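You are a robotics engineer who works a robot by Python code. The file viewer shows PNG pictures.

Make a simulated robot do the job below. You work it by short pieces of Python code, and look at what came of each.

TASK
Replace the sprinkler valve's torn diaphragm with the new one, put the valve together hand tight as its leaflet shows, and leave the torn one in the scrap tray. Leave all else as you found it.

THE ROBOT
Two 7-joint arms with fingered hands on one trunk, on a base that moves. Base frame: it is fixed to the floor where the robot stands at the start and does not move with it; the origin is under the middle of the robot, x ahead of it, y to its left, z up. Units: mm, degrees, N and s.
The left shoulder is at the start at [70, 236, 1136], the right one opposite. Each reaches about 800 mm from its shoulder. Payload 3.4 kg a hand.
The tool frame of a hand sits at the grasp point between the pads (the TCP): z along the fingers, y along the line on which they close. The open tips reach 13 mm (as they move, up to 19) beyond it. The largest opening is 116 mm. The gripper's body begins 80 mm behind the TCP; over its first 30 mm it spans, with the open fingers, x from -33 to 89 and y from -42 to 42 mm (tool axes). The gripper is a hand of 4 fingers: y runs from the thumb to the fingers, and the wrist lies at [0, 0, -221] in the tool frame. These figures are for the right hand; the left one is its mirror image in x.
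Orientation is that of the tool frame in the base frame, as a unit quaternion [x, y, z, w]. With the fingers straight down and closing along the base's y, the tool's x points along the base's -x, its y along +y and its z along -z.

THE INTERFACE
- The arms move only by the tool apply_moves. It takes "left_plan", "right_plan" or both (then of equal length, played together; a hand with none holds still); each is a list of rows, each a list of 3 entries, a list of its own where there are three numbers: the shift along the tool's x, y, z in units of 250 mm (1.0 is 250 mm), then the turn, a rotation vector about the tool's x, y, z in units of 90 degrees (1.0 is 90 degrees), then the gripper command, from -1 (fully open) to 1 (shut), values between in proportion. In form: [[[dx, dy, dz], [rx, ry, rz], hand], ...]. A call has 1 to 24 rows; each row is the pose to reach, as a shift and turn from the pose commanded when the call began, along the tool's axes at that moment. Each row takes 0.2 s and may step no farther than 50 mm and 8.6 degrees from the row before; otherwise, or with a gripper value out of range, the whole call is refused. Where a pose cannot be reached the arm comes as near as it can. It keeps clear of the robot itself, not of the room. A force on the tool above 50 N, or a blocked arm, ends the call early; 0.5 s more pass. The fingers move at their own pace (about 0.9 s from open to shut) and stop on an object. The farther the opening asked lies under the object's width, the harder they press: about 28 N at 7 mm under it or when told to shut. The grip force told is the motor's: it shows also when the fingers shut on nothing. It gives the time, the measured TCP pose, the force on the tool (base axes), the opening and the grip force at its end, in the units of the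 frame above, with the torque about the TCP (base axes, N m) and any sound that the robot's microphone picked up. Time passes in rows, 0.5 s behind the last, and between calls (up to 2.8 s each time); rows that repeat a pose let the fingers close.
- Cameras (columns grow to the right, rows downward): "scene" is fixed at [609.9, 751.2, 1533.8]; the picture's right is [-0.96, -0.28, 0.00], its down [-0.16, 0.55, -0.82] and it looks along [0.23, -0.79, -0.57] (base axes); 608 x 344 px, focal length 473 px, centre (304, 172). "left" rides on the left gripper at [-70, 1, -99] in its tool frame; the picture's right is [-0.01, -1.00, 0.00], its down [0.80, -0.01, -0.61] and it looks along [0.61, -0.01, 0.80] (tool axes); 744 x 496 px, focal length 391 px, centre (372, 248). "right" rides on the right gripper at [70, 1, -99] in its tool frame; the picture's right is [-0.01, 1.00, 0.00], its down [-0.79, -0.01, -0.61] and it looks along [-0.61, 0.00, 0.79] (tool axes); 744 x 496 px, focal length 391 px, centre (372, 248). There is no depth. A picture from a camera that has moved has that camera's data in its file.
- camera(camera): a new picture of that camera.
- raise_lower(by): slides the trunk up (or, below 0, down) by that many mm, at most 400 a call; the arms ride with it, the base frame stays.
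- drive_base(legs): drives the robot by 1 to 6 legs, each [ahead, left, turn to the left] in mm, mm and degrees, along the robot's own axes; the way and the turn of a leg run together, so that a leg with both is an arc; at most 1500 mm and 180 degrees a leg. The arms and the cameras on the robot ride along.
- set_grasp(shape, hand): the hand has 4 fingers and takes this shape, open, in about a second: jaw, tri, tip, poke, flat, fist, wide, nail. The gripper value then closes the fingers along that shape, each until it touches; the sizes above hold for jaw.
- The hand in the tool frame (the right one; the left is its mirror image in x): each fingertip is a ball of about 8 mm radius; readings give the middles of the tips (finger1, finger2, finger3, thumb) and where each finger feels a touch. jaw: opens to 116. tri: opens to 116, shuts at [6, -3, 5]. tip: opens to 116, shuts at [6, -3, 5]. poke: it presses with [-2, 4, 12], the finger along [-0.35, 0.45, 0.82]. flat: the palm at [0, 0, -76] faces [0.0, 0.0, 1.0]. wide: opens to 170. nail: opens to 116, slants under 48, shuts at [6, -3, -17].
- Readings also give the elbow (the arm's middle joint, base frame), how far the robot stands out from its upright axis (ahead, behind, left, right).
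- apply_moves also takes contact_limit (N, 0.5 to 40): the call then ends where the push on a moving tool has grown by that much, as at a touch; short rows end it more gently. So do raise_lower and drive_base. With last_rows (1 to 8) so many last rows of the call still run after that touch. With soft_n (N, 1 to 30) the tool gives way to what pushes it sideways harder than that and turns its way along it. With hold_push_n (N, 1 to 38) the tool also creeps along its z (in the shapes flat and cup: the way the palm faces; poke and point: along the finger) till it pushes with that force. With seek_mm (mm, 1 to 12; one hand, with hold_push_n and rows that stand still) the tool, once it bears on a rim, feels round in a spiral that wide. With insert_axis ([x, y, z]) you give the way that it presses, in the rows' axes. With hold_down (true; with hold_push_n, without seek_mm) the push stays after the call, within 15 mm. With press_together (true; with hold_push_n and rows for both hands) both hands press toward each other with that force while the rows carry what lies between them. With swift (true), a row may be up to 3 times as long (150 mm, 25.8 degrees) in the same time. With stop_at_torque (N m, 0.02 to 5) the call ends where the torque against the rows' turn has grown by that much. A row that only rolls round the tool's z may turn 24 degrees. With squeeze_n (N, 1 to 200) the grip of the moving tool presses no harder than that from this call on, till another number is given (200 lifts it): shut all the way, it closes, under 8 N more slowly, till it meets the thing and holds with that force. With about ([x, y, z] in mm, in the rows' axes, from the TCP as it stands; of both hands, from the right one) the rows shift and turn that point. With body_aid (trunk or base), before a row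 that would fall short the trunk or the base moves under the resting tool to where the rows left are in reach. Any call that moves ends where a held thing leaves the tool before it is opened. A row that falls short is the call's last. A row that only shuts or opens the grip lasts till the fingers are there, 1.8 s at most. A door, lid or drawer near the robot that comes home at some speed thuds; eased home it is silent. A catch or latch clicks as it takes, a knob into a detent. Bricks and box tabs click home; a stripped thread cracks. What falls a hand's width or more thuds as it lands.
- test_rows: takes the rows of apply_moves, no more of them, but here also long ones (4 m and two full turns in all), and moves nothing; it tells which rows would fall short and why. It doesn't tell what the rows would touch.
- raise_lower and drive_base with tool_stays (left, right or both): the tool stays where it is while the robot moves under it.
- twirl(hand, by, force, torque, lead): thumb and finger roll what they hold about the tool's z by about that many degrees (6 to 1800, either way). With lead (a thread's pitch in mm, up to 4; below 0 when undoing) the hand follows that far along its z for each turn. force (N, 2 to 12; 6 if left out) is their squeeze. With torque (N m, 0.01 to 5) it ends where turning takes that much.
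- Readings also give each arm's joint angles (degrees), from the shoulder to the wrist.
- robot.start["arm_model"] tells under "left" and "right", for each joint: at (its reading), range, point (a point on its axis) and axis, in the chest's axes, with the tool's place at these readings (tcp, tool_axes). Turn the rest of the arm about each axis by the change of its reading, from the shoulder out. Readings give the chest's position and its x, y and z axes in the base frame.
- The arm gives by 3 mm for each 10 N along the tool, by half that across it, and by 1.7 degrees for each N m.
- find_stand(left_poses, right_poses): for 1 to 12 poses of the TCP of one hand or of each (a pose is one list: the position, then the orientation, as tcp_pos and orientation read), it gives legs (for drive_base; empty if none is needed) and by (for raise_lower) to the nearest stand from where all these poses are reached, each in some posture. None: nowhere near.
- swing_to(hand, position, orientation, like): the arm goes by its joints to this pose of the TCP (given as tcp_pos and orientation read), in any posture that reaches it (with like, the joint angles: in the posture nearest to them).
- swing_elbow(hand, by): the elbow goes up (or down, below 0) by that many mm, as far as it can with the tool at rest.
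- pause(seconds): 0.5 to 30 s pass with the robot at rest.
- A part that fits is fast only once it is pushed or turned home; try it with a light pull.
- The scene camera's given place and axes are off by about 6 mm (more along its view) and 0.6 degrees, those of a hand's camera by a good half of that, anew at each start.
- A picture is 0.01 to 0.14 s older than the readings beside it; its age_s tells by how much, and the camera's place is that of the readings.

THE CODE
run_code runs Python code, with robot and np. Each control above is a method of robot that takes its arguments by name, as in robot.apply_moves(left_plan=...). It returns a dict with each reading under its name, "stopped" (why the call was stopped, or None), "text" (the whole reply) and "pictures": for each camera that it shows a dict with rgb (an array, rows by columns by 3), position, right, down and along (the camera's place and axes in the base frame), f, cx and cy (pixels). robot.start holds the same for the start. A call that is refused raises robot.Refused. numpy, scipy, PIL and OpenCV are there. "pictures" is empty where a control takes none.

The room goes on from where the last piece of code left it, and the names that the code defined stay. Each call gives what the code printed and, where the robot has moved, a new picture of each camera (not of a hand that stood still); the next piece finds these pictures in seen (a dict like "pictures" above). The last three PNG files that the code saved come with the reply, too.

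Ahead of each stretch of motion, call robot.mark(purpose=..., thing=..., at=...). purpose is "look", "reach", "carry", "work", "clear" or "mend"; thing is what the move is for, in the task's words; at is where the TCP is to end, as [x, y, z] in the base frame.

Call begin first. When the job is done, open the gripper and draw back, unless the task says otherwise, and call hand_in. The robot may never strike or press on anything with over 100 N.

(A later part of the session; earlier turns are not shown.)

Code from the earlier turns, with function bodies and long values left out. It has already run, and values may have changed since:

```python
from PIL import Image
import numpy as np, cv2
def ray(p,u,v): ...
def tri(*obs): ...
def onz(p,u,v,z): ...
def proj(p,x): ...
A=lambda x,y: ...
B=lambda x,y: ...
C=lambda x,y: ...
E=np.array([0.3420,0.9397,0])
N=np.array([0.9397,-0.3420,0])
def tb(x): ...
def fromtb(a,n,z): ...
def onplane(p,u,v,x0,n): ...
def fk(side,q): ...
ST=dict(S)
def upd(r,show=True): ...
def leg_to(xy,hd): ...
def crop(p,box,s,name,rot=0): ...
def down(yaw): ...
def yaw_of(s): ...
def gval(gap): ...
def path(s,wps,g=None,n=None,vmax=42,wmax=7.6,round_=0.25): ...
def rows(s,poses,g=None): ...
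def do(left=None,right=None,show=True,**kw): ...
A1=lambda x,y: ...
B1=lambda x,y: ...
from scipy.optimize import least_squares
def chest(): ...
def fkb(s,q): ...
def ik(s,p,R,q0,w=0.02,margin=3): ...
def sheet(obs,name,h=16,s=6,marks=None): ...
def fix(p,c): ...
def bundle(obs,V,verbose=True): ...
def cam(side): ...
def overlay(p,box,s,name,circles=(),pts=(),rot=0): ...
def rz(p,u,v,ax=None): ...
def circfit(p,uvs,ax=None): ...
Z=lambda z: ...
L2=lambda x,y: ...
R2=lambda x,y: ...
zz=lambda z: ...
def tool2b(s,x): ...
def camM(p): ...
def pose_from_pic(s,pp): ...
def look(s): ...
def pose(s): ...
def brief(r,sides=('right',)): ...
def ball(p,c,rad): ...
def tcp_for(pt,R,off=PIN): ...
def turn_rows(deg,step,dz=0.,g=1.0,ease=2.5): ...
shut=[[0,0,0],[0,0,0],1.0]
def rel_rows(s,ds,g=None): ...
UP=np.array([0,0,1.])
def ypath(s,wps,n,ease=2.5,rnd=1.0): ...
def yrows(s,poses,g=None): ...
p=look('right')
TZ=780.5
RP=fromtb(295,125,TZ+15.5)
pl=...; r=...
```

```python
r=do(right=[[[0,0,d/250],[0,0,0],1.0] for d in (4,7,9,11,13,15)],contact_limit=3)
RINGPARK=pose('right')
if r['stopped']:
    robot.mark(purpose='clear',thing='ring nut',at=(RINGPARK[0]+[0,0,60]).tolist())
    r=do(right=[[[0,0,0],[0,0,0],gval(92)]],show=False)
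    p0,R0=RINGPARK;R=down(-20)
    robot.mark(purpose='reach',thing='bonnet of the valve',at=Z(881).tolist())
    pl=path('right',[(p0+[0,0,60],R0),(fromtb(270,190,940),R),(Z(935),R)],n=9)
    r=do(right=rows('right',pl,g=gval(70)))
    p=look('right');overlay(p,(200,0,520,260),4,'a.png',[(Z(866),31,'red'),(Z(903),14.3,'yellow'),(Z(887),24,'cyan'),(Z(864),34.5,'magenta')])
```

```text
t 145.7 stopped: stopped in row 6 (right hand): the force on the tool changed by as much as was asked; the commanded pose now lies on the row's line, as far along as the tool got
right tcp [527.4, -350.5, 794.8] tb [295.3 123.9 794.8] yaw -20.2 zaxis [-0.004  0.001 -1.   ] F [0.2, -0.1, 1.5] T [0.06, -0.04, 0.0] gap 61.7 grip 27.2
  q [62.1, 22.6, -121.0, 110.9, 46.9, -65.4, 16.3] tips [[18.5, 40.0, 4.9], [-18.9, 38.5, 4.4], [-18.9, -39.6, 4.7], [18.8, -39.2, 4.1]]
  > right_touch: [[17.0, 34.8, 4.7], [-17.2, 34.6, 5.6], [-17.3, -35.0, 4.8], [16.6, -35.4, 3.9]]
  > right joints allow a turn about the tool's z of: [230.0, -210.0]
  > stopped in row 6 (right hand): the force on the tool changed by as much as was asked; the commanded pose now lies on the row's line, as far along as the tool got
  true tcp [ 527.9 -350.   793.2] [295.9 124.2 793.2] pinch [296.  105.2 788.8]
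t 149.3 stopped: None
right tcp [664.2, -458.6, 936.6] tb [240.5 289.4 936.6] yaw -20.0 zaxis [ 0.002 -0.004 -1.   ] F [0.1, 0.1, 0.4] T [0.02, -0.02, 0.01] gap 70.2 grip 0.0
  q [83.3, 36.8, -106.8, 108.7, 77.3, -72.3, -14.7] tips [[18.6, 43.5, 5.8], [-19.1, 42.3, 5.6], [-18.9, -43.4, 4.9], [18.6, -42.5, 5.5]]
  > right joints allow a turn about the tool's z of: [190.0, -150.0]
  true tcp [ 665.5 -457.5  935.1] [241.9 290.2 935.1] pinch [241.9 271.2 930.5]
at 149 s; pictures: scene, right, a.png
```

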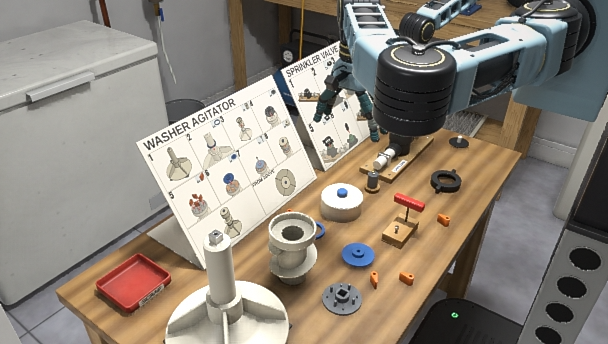

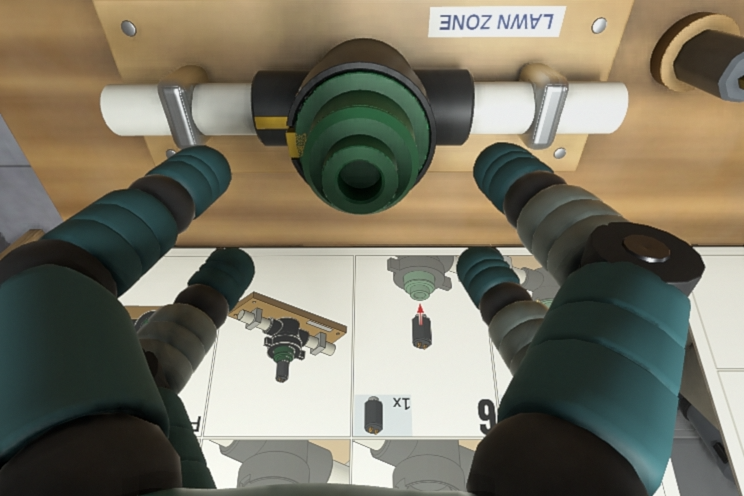

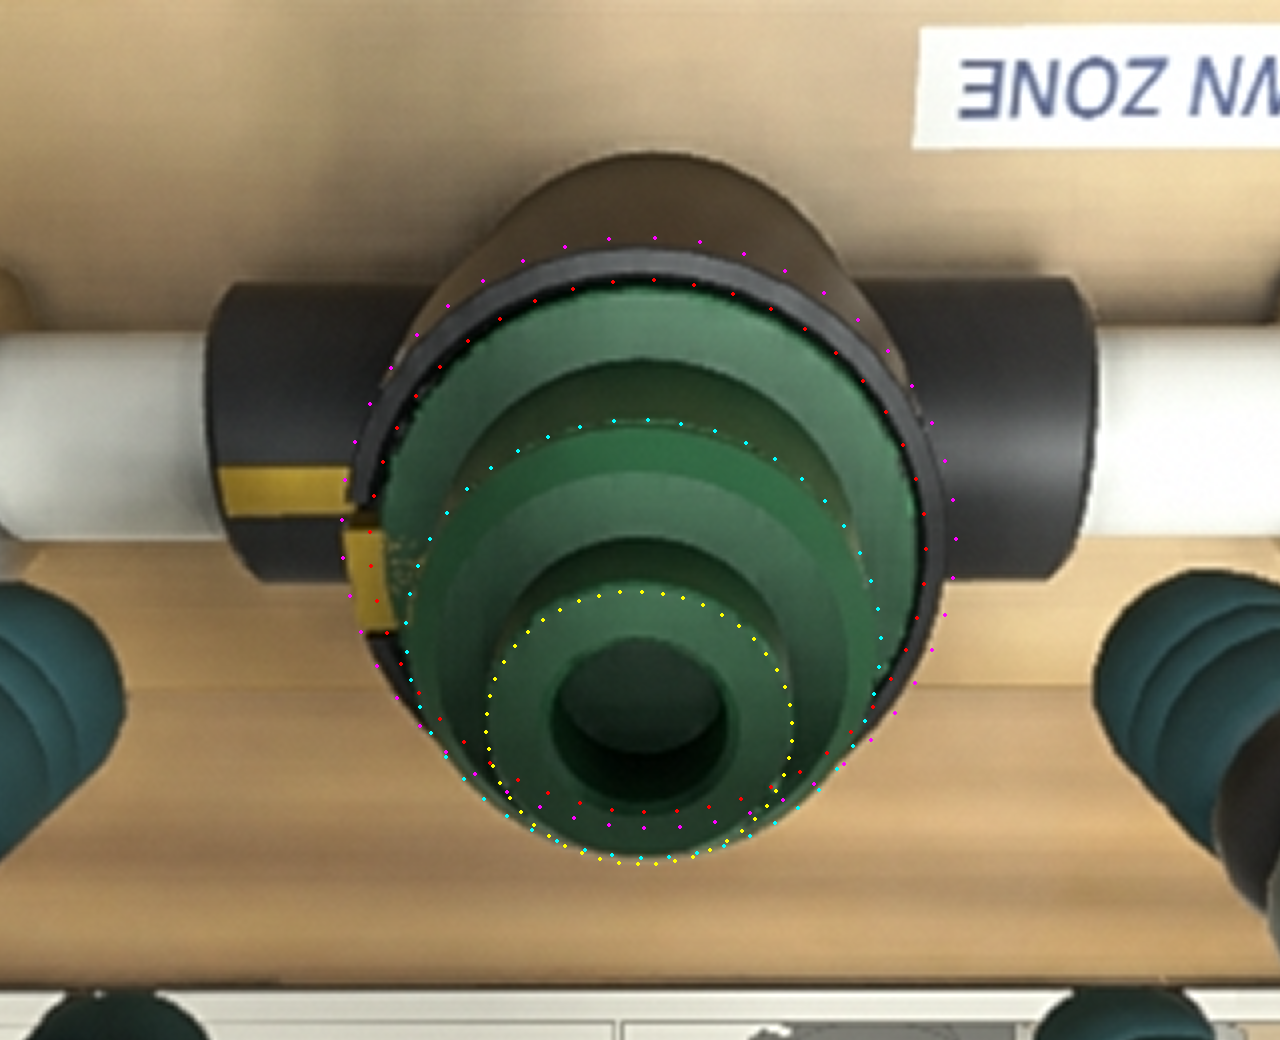

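```python
BONPIC=p
r=do(right=rows('right',path('right',[(Z(883),down(-20))],n=5),g=gval(62)),show=False)
r=do(right=[shut,shut],squeeze_n=20)
BONGRIP=pose('right');BONGRIP_READ=np.array(ST['right_tcp_pos']);BONGRIP_PIC=look('right')
```

```text
t 152.6 stopped: None
right tcp [665.5, -457.1, 885.6] tb [242.3 290.1 885.6] yaw -20.1 zaxis [-0.004  0.003 -1.   ] F [0.7, -1.3, 0.4] T [-0.03, 0.01, 0.01] gap 29.2 grip 20.5
  q [77.3, 34.1, -108.9, 102.6, 72.9, -67.3, -15.8] tips [[19.1, 21.6, 4.1], [-19.3, 22.7, 4.7], [-18.4, -21.2, 4.0], [19.1, -19.8, 2.8]]
  > left_mean force: [-0.11, -0.02, -0.07]
  > right_mean force: [-0.09, -0.37, 0.09]
  > right_touch: [[16.1, 16.6, 4.0], [-15.8, 18.0, 3.9], [-15.6, -16.2, 4.3], [15.6, -15.8, 4.2]]
  > right joints allow a turn about the tool's z of: [240.0, -160.0]
  true tcp [ 665.9 -457.   883.9] [242.6 290.4 883.9] pinch [242.6 271.4 879.5]
at 153 s; pictures: scene, right
```

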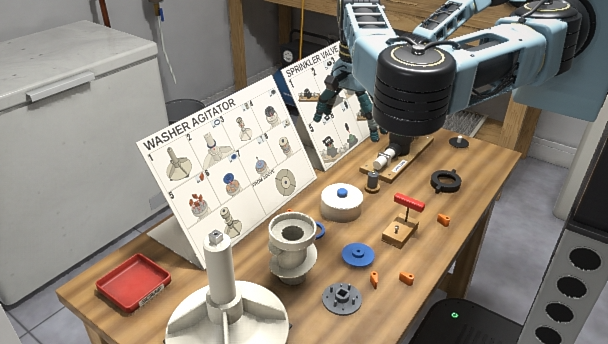

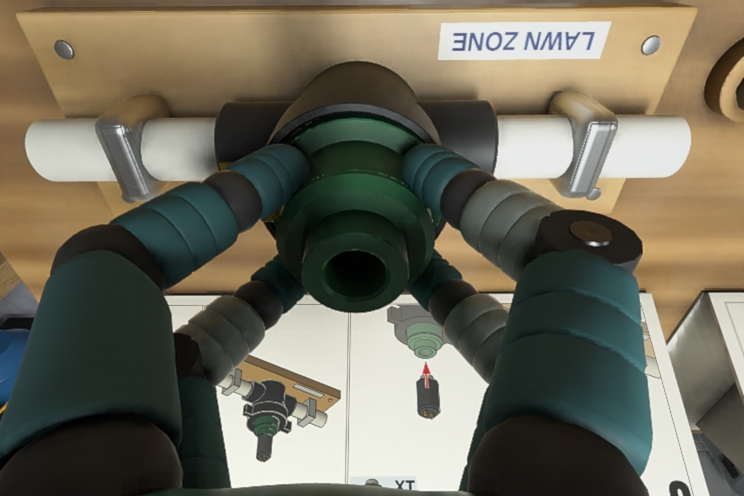

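```python
BP=fromtb(170,160,TZ+23)
robot.mark(purpose='carry',thing='bonnet to the table',at=BP.tolist())
r=do(right=rel_rows('right',[d*UP for d in (2,6,11,16,21,26,31,36,41,46,51,56)]),contact_limit=10)
pL=look('left');crop(pL,(345,320,465,450),7,'a.png',180)
```

```text
t 155.5 stopped: None
right tcp [666.1, -458.2, 939.0] tb [241.5 291.1 939. ] yaw -20.1 zaxis [-0.001  0.004 -1.   ] F [-1.0, 0.0, -0.9] T [0.03, 0.02, 0.01] gap 29.1 grip 19.9
  q [82.7, 36.8, -106.0, 108.2, 77.7, -72.5, -15.4] tips [[18.5, 21.0, 4.6], [-19.3, 22.7, 4.7], [-18.4, -21.2, 4.0], [18.3, -19.8, 3.9]]
  > right_touch: [[15.1, 17.4, 3.9], [-15.4, 18.1, 4.5], [-15.9, -16.1, 4.7], [16.0, -15.2, 4.0]]
  > right joints allow a turn about the tool's z of: [190.0, -150.0]
  true tcp [ 666.2 -456.3  939.2] [243.3 290.5 939.2] pinch [243.3 271.5 934.8]
at 156 s; pictures: scene, right, a.png
```

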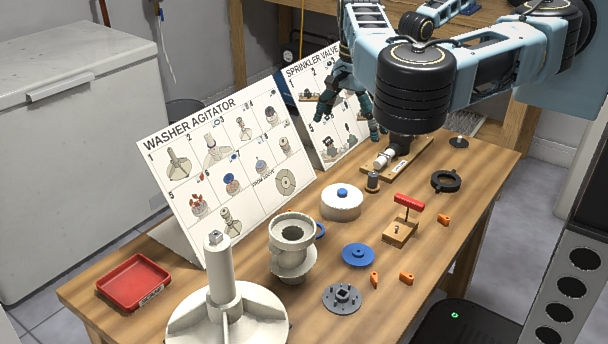

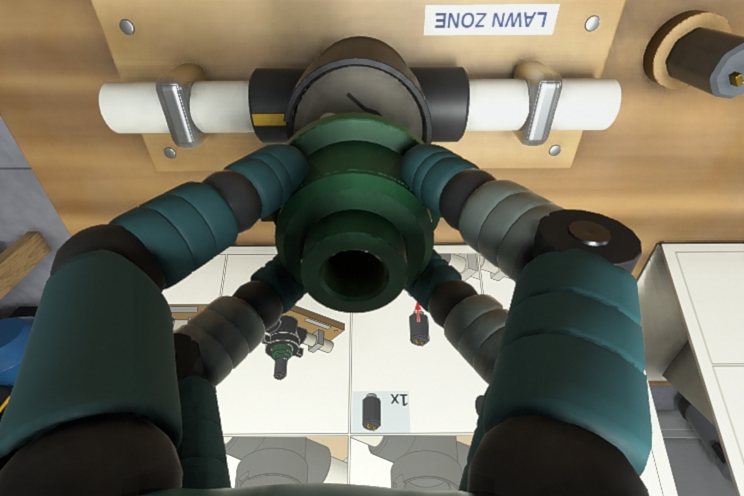

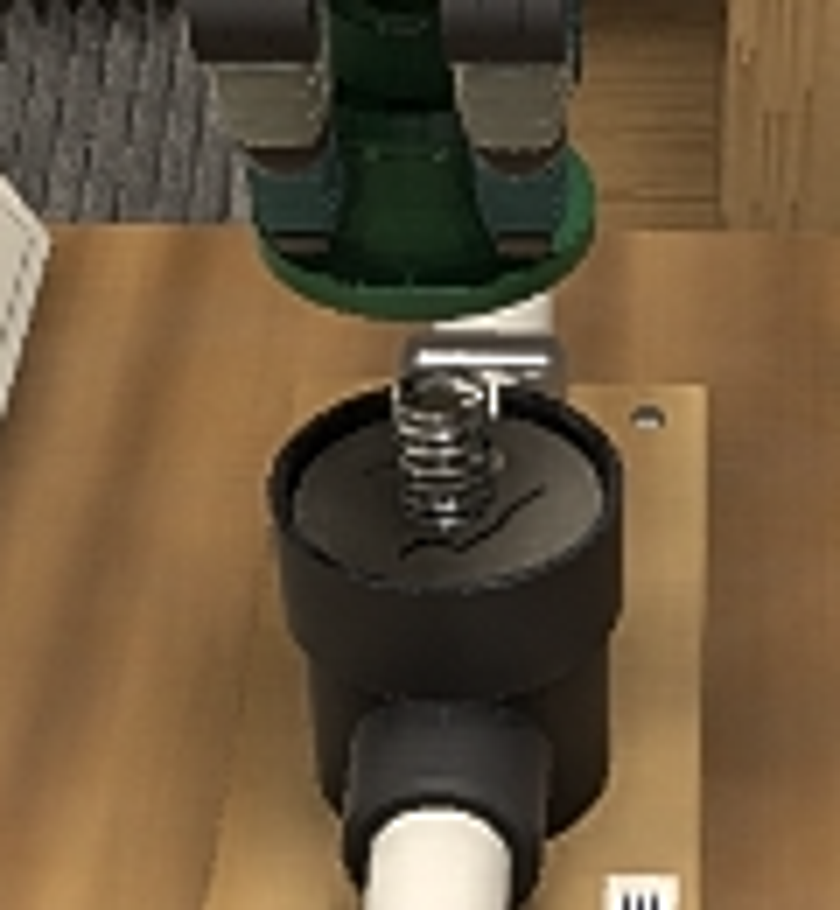

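```python
p0,R0=pose('right');R=down(-20)
prr=path('right',[(np.r_[BP[:2]+25*N[:2],935],R),(BP+[0,0,70],R),(BP+[0,0,9],R)],n=10)
look('left');pll=path('left',[(fromtb(430,285,1010),down(70))],n=10)
r=do(right=rows('right',prr),left=rows('left',pll,g=gval(70)))
r=do(right=[[[0,0,d/250],[0,0,0],1.0] for d in (4,7,9,11,13,15)],contact_limit=3)
BONPARK=pose('right')
pL=look('left');u=proj(pL,Z(870))
overlay(pL,(u[0]-55,u[1]-50,u[0]+55,u[1]+50),9,'a.png',[(Z(865),33.5,'red'),(Z(860),8.5,'yellow'),(Z(886),8.5,'cyan')],rot=180)
```

```text
t 159.0 stopped: None
left tcp [722.6, -280.5, 1010.4] tb [ 427.8  283.4 1010.4] yaw 70.1 zaxis [-0.001  0.003 -1.   ] F [-0.4, -0.3, -0.3] T [-0.03, -0.01, -0.01] gap 69.0 grip 0.1
  q [77.9, 34.6, -88.5, 111.5, -101.4, 88.8, 76.9] tips [[-19.4, 42.0, 4.4], [19.4, 42.4, 4.6], [19.1, -42.6, 4.7], [-19.2, -43.3, 5.2]]
right tcp [519.9, -481.5, 812.8] tb [169.6 161.6 812.8] yaw -19.5 zaxis [ 0.001 -0.004 -1.   ] F [0.7, -0.8, -1.4] T [-0.02, -0.01, -0.02] gap 28.4 grip 20.2
  q [67.4, 49.7, -121.8, 120.5, 46.6, -59.7, -2.2] tips [[18.5, 21.0, 4.6], [-19.3, 22.7, 4.7], [-18.4, -21.2, 4.0], [18.3, -19.8, 3.9]]
  > right_touch: [[16.0, 17.4, 3.8], [-16.5, 17.8, 4.0], [-16.5, -17.1, 4.3], [16.3, -16.8, 3.9]]
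  > left joints allow a turn about the tool's z of: [250.0, -100.0]
  > right joints allow a turn about the tool's z of: [190.0, -180.0]
  true tcp [ 723.9 -279.  1009.7] [ 429.7  284.1 1009.7] pinch [ 448.7  284.  1005.3]
  true tcp [ 519.4 -480.   812.6] [170.8 160.6 812.6] pinch [170.6 141.6 808. ]
t 160.9 stopped: stopped in row 6 (right hand): the force on the tool changed by as much as was asked; the commanded pose now lies on the row's line, as far along as the tool got
right tcp [519.6, -480.3, 801.1] tb [170.6 160.9 801.1] yaw -19.6 zaxis [ 0.001 -0.002 -1.   ] F [-0.7, 0.0, 0.6] T [0.02, 0.0, 0.0] gap 28.2 grip 19.8
  q [65.9, 48.7, -121.8, 118.4, 45.9, -58.5, -2.2] tips [[18.5, 21.0, 4.6], [-18.7, 20.9, 4.1], [-18.4, -21.2, 4.0], [18.3, -19.8, 3.9]]
  > right_touch: [[15.9, 15.8, 3.8], [-15.9, 17.0, 4.0], [-16.1, -17.1, 4.6], [15.9, -16.2, 4.2]]
  > right joints allow a turn about the tool's z of: [260.0, -180.0]
  > stopped in row 6 (right hand): the force on the tool changed by as much as was asked; the commanded pose now lies on the row's line, as far along as the tool got
  true tcp [ 519.4 -481.3  801.4] [169.6 161.1 801.4] pinch [169.4 142.1 796.9]
at 161 s; pictures: scene, right, left, a.png
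```

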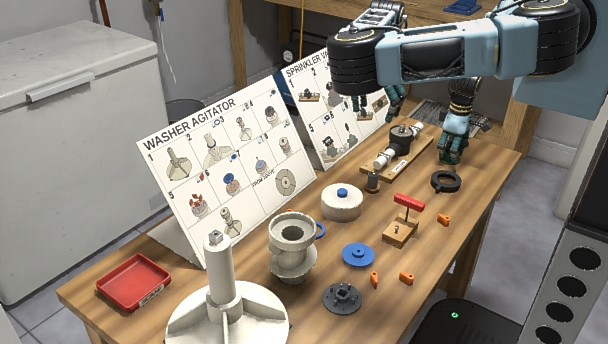

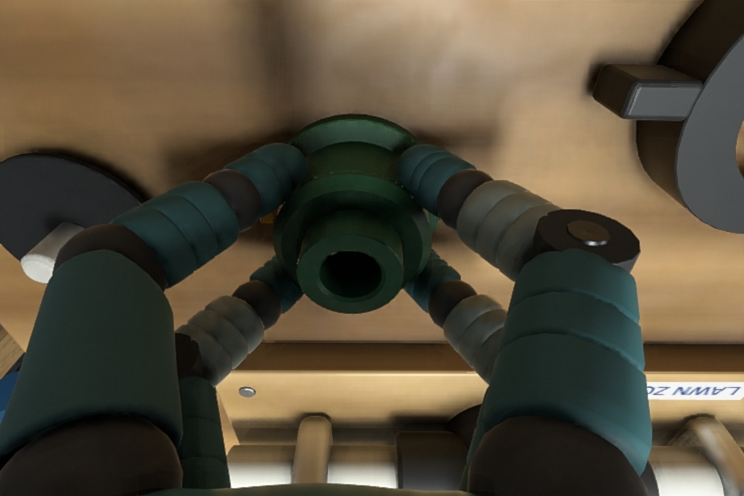

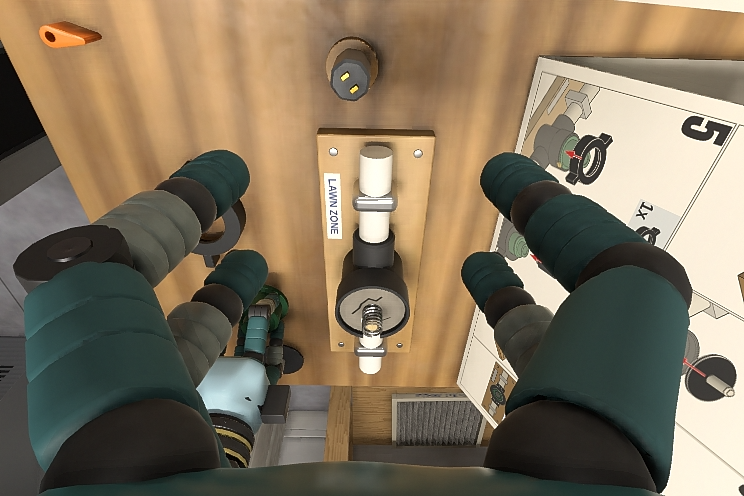

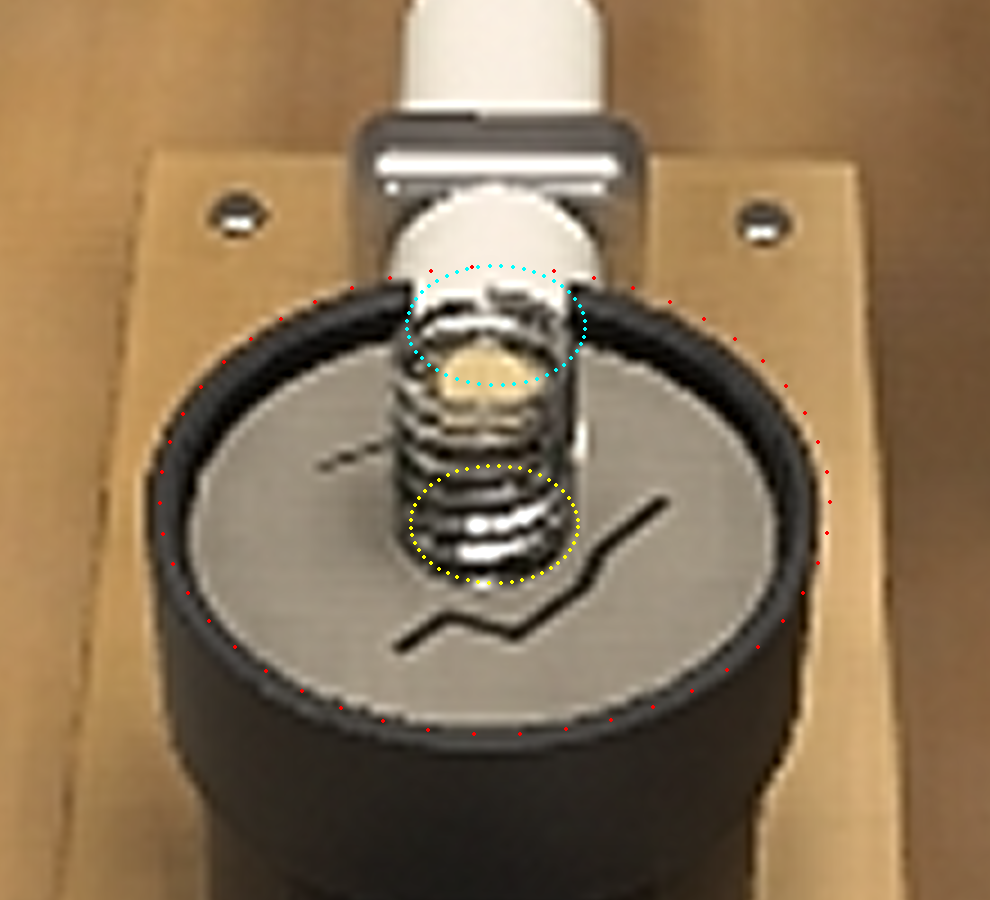

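```python
robot.mark(purpose='clear',thing='bonnet',at=fromtb(120,120,950).tolist())
r=do(right=[[[0,0,0],[0,0,0],gval(62)]],show=False)
PINL=np.array([-19,0,4.5]);RL=down(70)
p0,R0=BONPARK
prr=path('right',[(p0+[0,0,50],R0),(fromtb(120,120,950),down(14))],n=9)
tl=tcp_for(Z(915),RL,PINL)
robot.mark(purpose='reach',thing='spring',at=tcp_for(Z(877),RL,PINL).tolist())
pll=path('left',[(tl+[0,0,45]+40*E,RL),(tl,RL)],n=9)
print(robot.test_rows(left_plan=rows('left',pll),right_plan=rows('right',prr))['text'].split('\n')[0])
r=do(right=rows('right',prr),left=rows('left',pll,g=gval(34)))
pL=look('left');pR=look('right')
cs=[(Z(865),33.5,'red'),(Z(860),8.5,'yellow'),(Z(884),8.5,'cyan')]
overlay(pL,(260,20,480,240),5,'a.png',cs,sum([ball(pL,tool2b('left',t),8) for t in ST['left_fingertips']],[]))
u=proj(pR,Z(880));overlay(pR,(u[0]-60,u[1]-50,u[0]+60,u[1]+60),8,'b.png',cs,rot=180)
```

```text
right hand would fall short: row 7, 8, 9 (row 7: joint 4 at its end (1 is at the shoulder); short by 9.0 mm and 2.0 degrees; the last pose is in reach with the trunk moved by 50.0 mm; with body_aid the robot looks for a place from which the rows are in reach)
t 164.0 stopped: None
left tcp [667.0, -450.9, 946.7] tb [248.7 289.4 946.7] yaw 70.2 zaxis [-0.002  0.007 -1.   ] F [-0.4, -0.7, -0.2] T [0.02, 0.0, 0.01] gap 33.2 grip 0.2
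  q [72.1, -3.6, -93.1, 75.0, -106.9, 84.0, 80.1] tips [[-18.8, 25.0, 5.6], [18.3, 25.0, 4.9], [18.6, -24.8, 4.8], [-18.6, -24.7, 5.5]]
right tcp [479.7, -505.0, 922.6] tb [133.8 131.9 922.6] yaw 4.4 zaxis [-0.004  0.004 -1.   ] F [0.1, -0.4, 0.3] T [-0.01, 0.0, -0.02] gap 61.9 grip 0.0
  q [82.4, 70.8, -123.0, 143.9, 54.5, -69.8, -33.4] tips [[18.9, 38.9, 5.2], [-19.9, 38.6, 4.9], [-19.0, -38.9, 5.6], [18.9, -39.6, 5.1]]
  > right hand out of reach, approached as far as the arm can: row 7 (row 7: joint 4 at its end (1 is at the shoulder); short by 9.0 mm and 3.0 degrees)
  > left joints allow a turn about the tool's z of: [250.0, -110.0]
  > right joints allow a turn about the tool's z of: [210.0, -140.0]
  true tcp [ 666.5 -449.9  946.6] [249.4 288.6 946.6] pinch [268.5 288.5 942.2]
  true tcp [ 478.7 -505.   920.2] [133.4 131.  920.2] pinch [125.6 113.7 915.8]
at 164 s; pictures: scene, right, left, a.png, b.png
```

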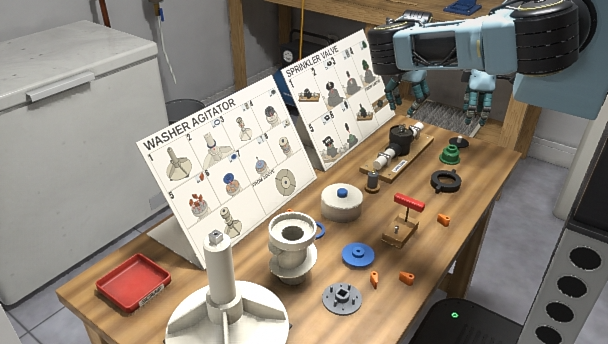

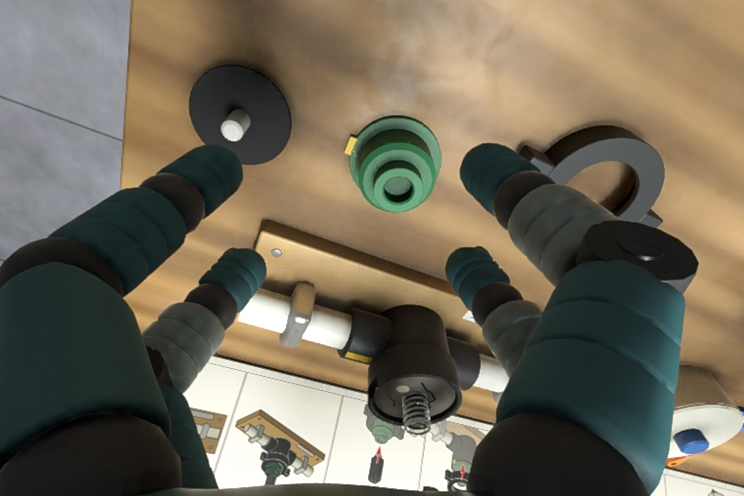

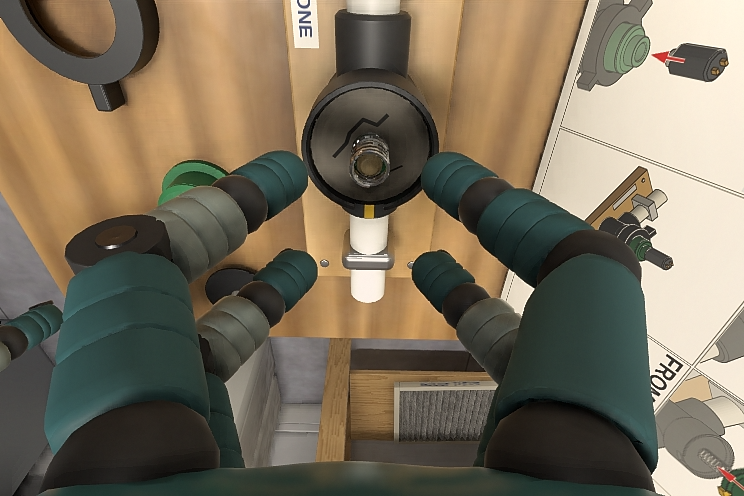

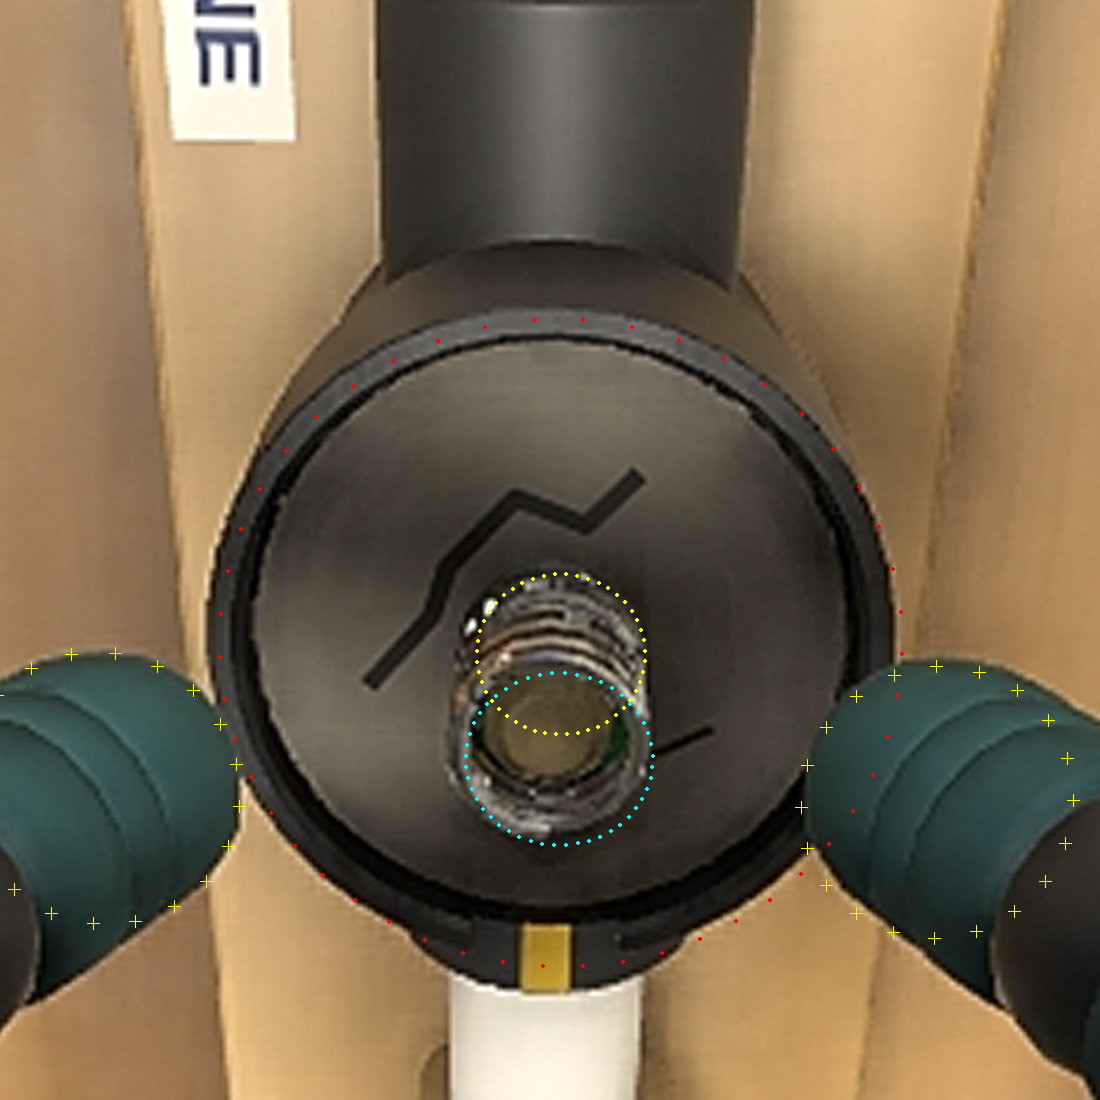

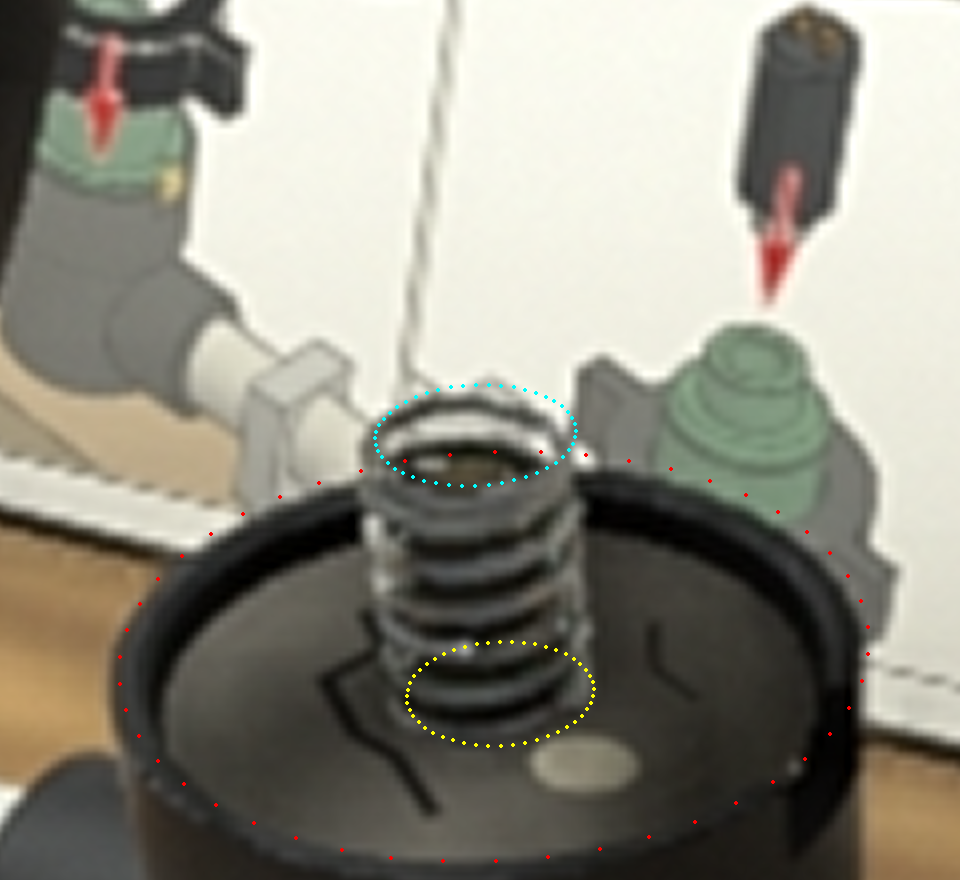

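```python
def cfit(p,uvs,z,r=None,c0=None):
    P=np.array([onplane(p,u,v,np.array([0,0,z]),UP) for u,v in uvs])
    if r is None:
        o=least_squares(lambda x:np.linalg.norm(P[:,:2]-x[:2],axis=1)-x[2],np.r_[P[:,:2].mean(0) if c0 is None else c0[:2],15]);rr=o.x[2]
    else:
        o=least_squares(lambda x:np.linalg.norm(P[:,:2]-x[:2],axis=1)-r,P[:,:2].mean(0) if c0 is None else c0[:2]);rr=r
    c=np.r_[o.x[:2],z];print('  centre tb',tb(c),'r %.1f'%rr,'res',np.round(o.fun,1));return c
def px(box,s,pts): return [(box[0]+x/s,box[1]+y/s) for x,y in pts]
for z in (861,863,865):
    cfit(pL,px((260,20),5,[(208,620),(896,620),(552,308),(300,405),(800,405),(330,885),(760,880)]),z)
cfit(pL,px((260,20),5,[(450,750),(648,750),(548,838),(548,660)]),882)
cfit(pL,px((260,20),5,[(252,620),(848,620),(552,342),(548,908)]),858)
```

```text
centre tb [242.7 289.4 861. ] r 34.2 res [-0.1  0.5 -0.4 -0.1  0.3  0.5 -0.7]
  centre tb [243.5 289.4 863. ] r 33.8 res [-0.1  0.5 -0.4 -0.1  0.3  0.5 -0.7]
  centre tb [244.4 289.4 865. ] r 33.5 res [-0.1  0.5 -0.4 -0.1  0.3  0.5 -0.7]
  centre tb [243.1 289.6 882. ] r 9.0 res [ 0.1  0.1 -0.1 -0.1]
  centre tb [242.8 289.5 858. ] r 30.1 res [ 0.1  0.1 -0.1 -0.1]
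at 164 s; pictures: none, as the robot has not moved
```

```python
tl=tcp_for(fromtb(243.1,289.6,875),RL,PINL)
r=do(left=rows('left',path('left',[(tl+[0,0,30],RL),(tl,RL)],n=7),g=gval(32)))
pL=look('left');pc=tool2b('left',PINL)
overlay(pL,(260,40,480,260),5,'a.png',[(np.r_[pc[:2],882],9,'cyan'),(np.r_[pc[:2],863],33.8,'red')])
```

```text
t 166.1 stopped: None
left tcp [659.8, -477.8, 880.7] tb [220.9 291.8 880.7] yaw 69.7 zaxis [ 0.002 -0.001 -1.   ] F [0.1, -0.9, 0.1] T [-0.02, 0.01, -0.01] gap 31.8 grip 0.1
  q [65.5, -12.2, -97.5, 58.8, -110.2, 76.0, 74.7] tips [[-19.0, 23.6, 3.8], [18.9, 23.8, 5.1], [19.5, -24.3, 5.9], [-19.0, -24.4, 5.1]]
  > left joints allow a turn about the tool's z of: [240.0, -100.0]
  true tcp [ 659.2 -476.4  880. ] [222.1 290.8 880. ] pinch [241.1 290.9 875.5]
at 166 s; pictures: scene, left, a.png
```

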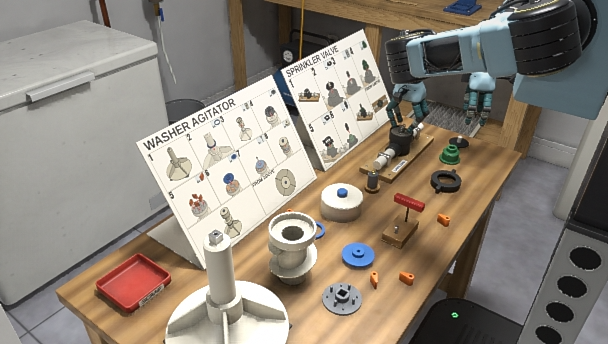

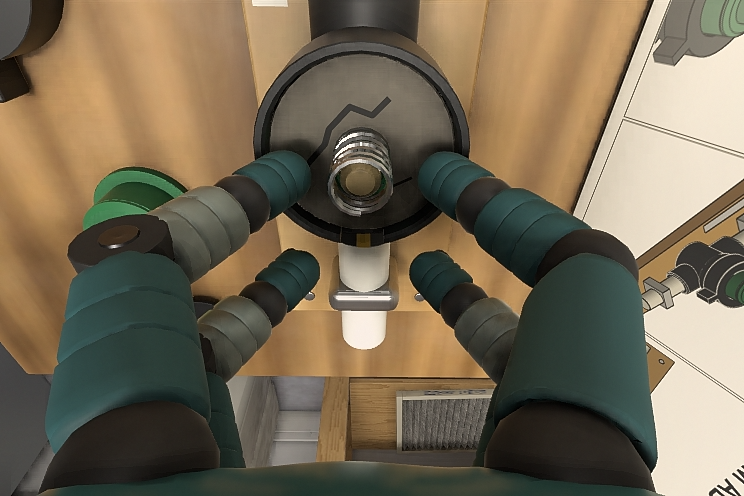

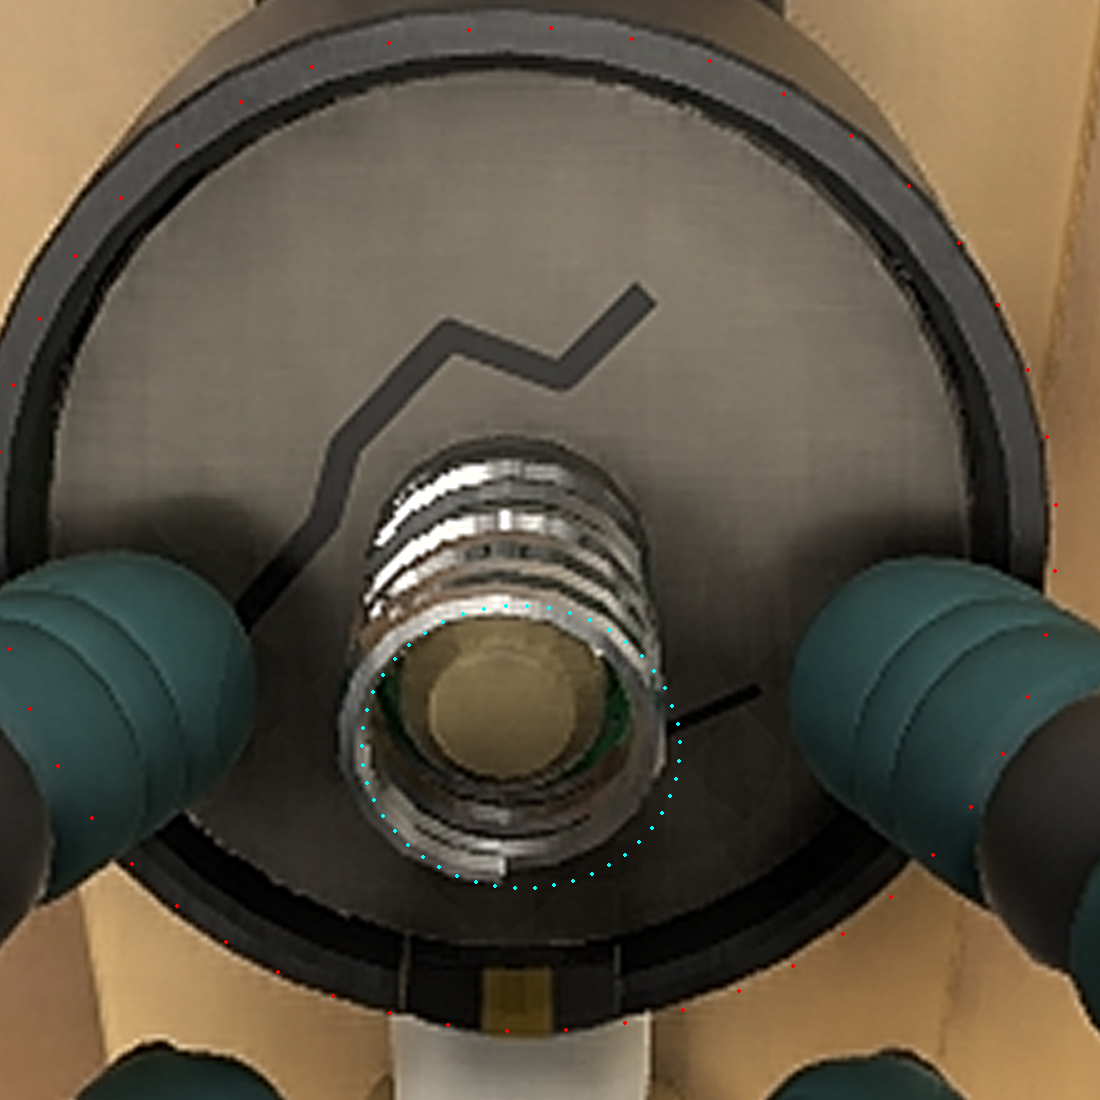

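```python
c=0.9*E-1.0*N
a=rel_rows('left',[c],g=gval(26))[0]
r=do(left=[a,[a[0],a[1],1.0],[a[0],a[1],1.0]],squeeze_n=8)
SPRPOSE=pose('left');SPRPIC=look('left')
crop(SPRPIC,(260,40,480,260),4,'a.png')
```

```text
t 167.8 stopped: None
left tcp [659.5, -475.3, 880.1] tb [223.2 290.7 880.1] yaw 69.7 zaxis [ 0.001 -0.003 -1.   ] F [-0.2, -0.3, 0.4] T [0.03, 0.0, 0.01] gap 9.5 grip 0.3
  q [65.5, -11.8, -97.5, 59.6, -110.2, 76.1, 75.0] tips [[-19.4, 18.2, 5.2], [19.0, 7.3, 4.7], [19.7, -6.5, 5.0], [-18.0, -16.3, 4.6]]
  > left_mean force: [0.09, 0.2, 0.4]
  > left_touch: [[-19.3, 11.0, 3.5], -, -, [-19.1, -7.8, 5.3]]
  > right_mean force: [-0.45, -0.19, -0.06]
  > left joints allow a turn about the tool's z of: [240.0, -100.0]
  true tcp [ 658.8 -475.2  879.6] [223.1 290.  879.6] pinch [242.  290.2 875. ]
at 168 s; pictures: scene, left, a.png
```

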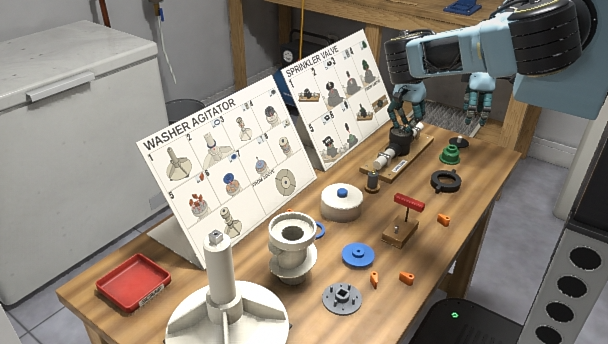

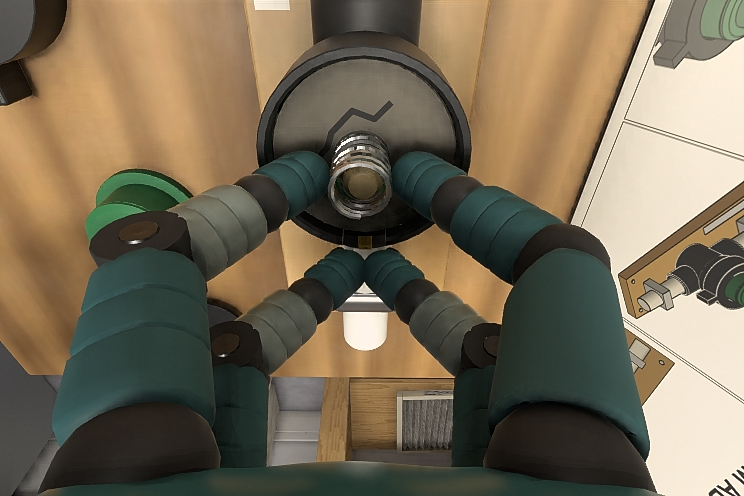

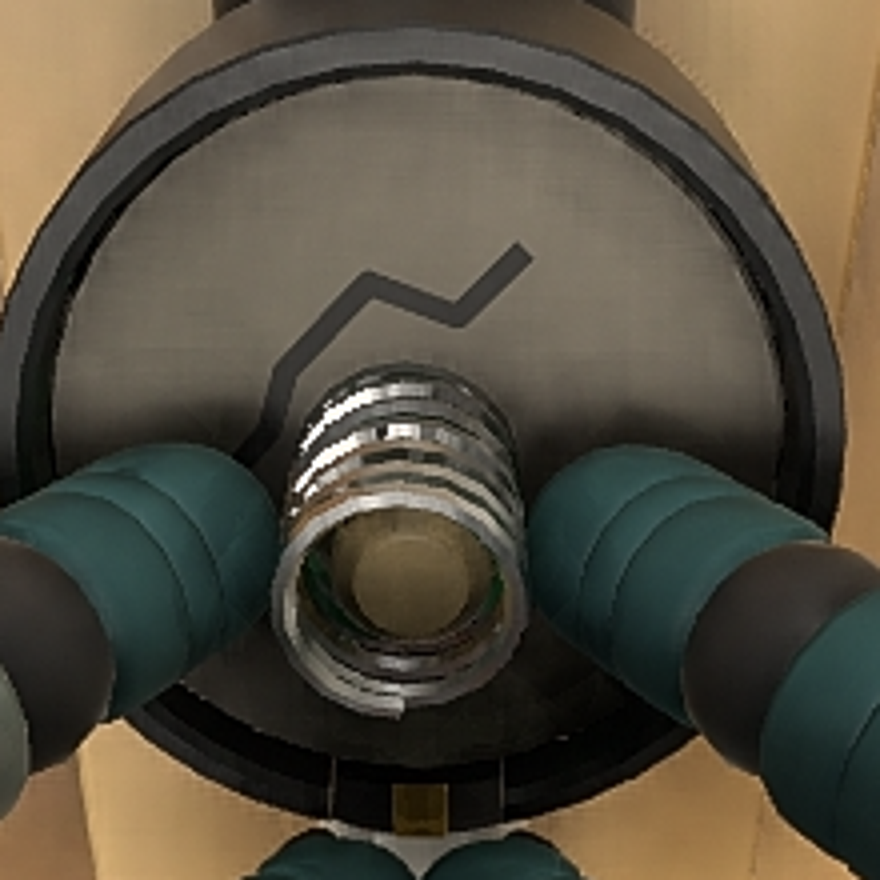

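```python
r=do(left=[shut],show=False);print(r['left_grip_force'])
if r['left_grip_force']>4:
    SPRPIC=look('left');SPRPOSE=pose('left')
    robot.mark(purpose='carry',thing='spring, held aside',at=fromtb(470,270,1000).tolist())
    r=do(left=rel_rows('left',[d*UP for d in (2,6,11,16,21,26,31,36)]),contact_limit=5)
    pL=look('left');crop(pL,(260,0,480,260),4,'a.png')
    pR=look('right');u=proj(pR,Z(885));overlay(pR,(u[0]-70,u[1]-60,u[0]+70,u[1]+80),7,'b.png',rot=180)
```

```text
3.7
at 169 s; pictures: scene
```

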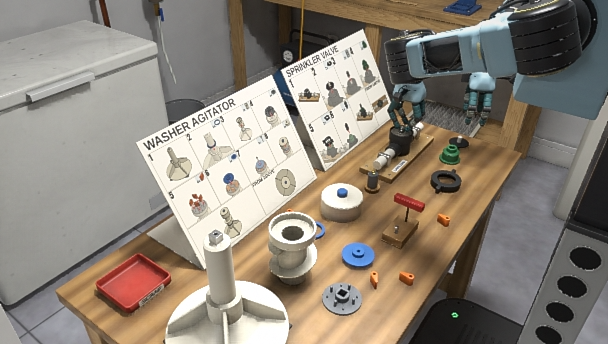

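```python
SPRPIC=look('left');SPRPOSE=pose('left')
robot.mark(purpose='carry',thing='spring, held aside',at=fromtb(470,270,1000).tolist())
r=do(left=rel_rows('left',[d*UP for d in (1,4,9,14,19,24,30,36)]),contact_limit=5)
pL=look('left');crop(pL,(260,0,480,260),4,'a.png')
pR=look('right');u=proj(pR,Z(885));overlay(pR,(u[0]-70,u[1]-60,u[0]+70,u[1]+80),7,'b.png',rot=180)
```

```text
t 170.8 stopped: None
left tcp [658.4, -476.1, 915.4] tb [222.  289.9 915.4] yaw 69.6 zaxis [ 0.002 -0.002 -1.   ] F [-0.1, 0.9, 0.8] T [0.03, -0.03, -0.03] gap 9.6 grip 3.3
  q [69.1, -9.9, -95.3, 65.3, -108.6, 79.9, 77.3] tips [[-19.3, 16.6, 3.3], [19.3, 6.7, 4.9], [19.0, -6.1, 5.3], [-19.7, -15.3, 4.1]]
  > left_touch: [[-19.3, 10.0, 3.9], -, -, [-18.9, -9.0, 3.9]]
  > left joints allow a turn about the tool's z of: [250.0, -100.0]
  true tcp [ 659.  -474.8  915. ] [223.5 290.  915. ] pinch [242.5 290.2 910.5]
at 171 s; pictures: scene, left, a.png, b.png
```

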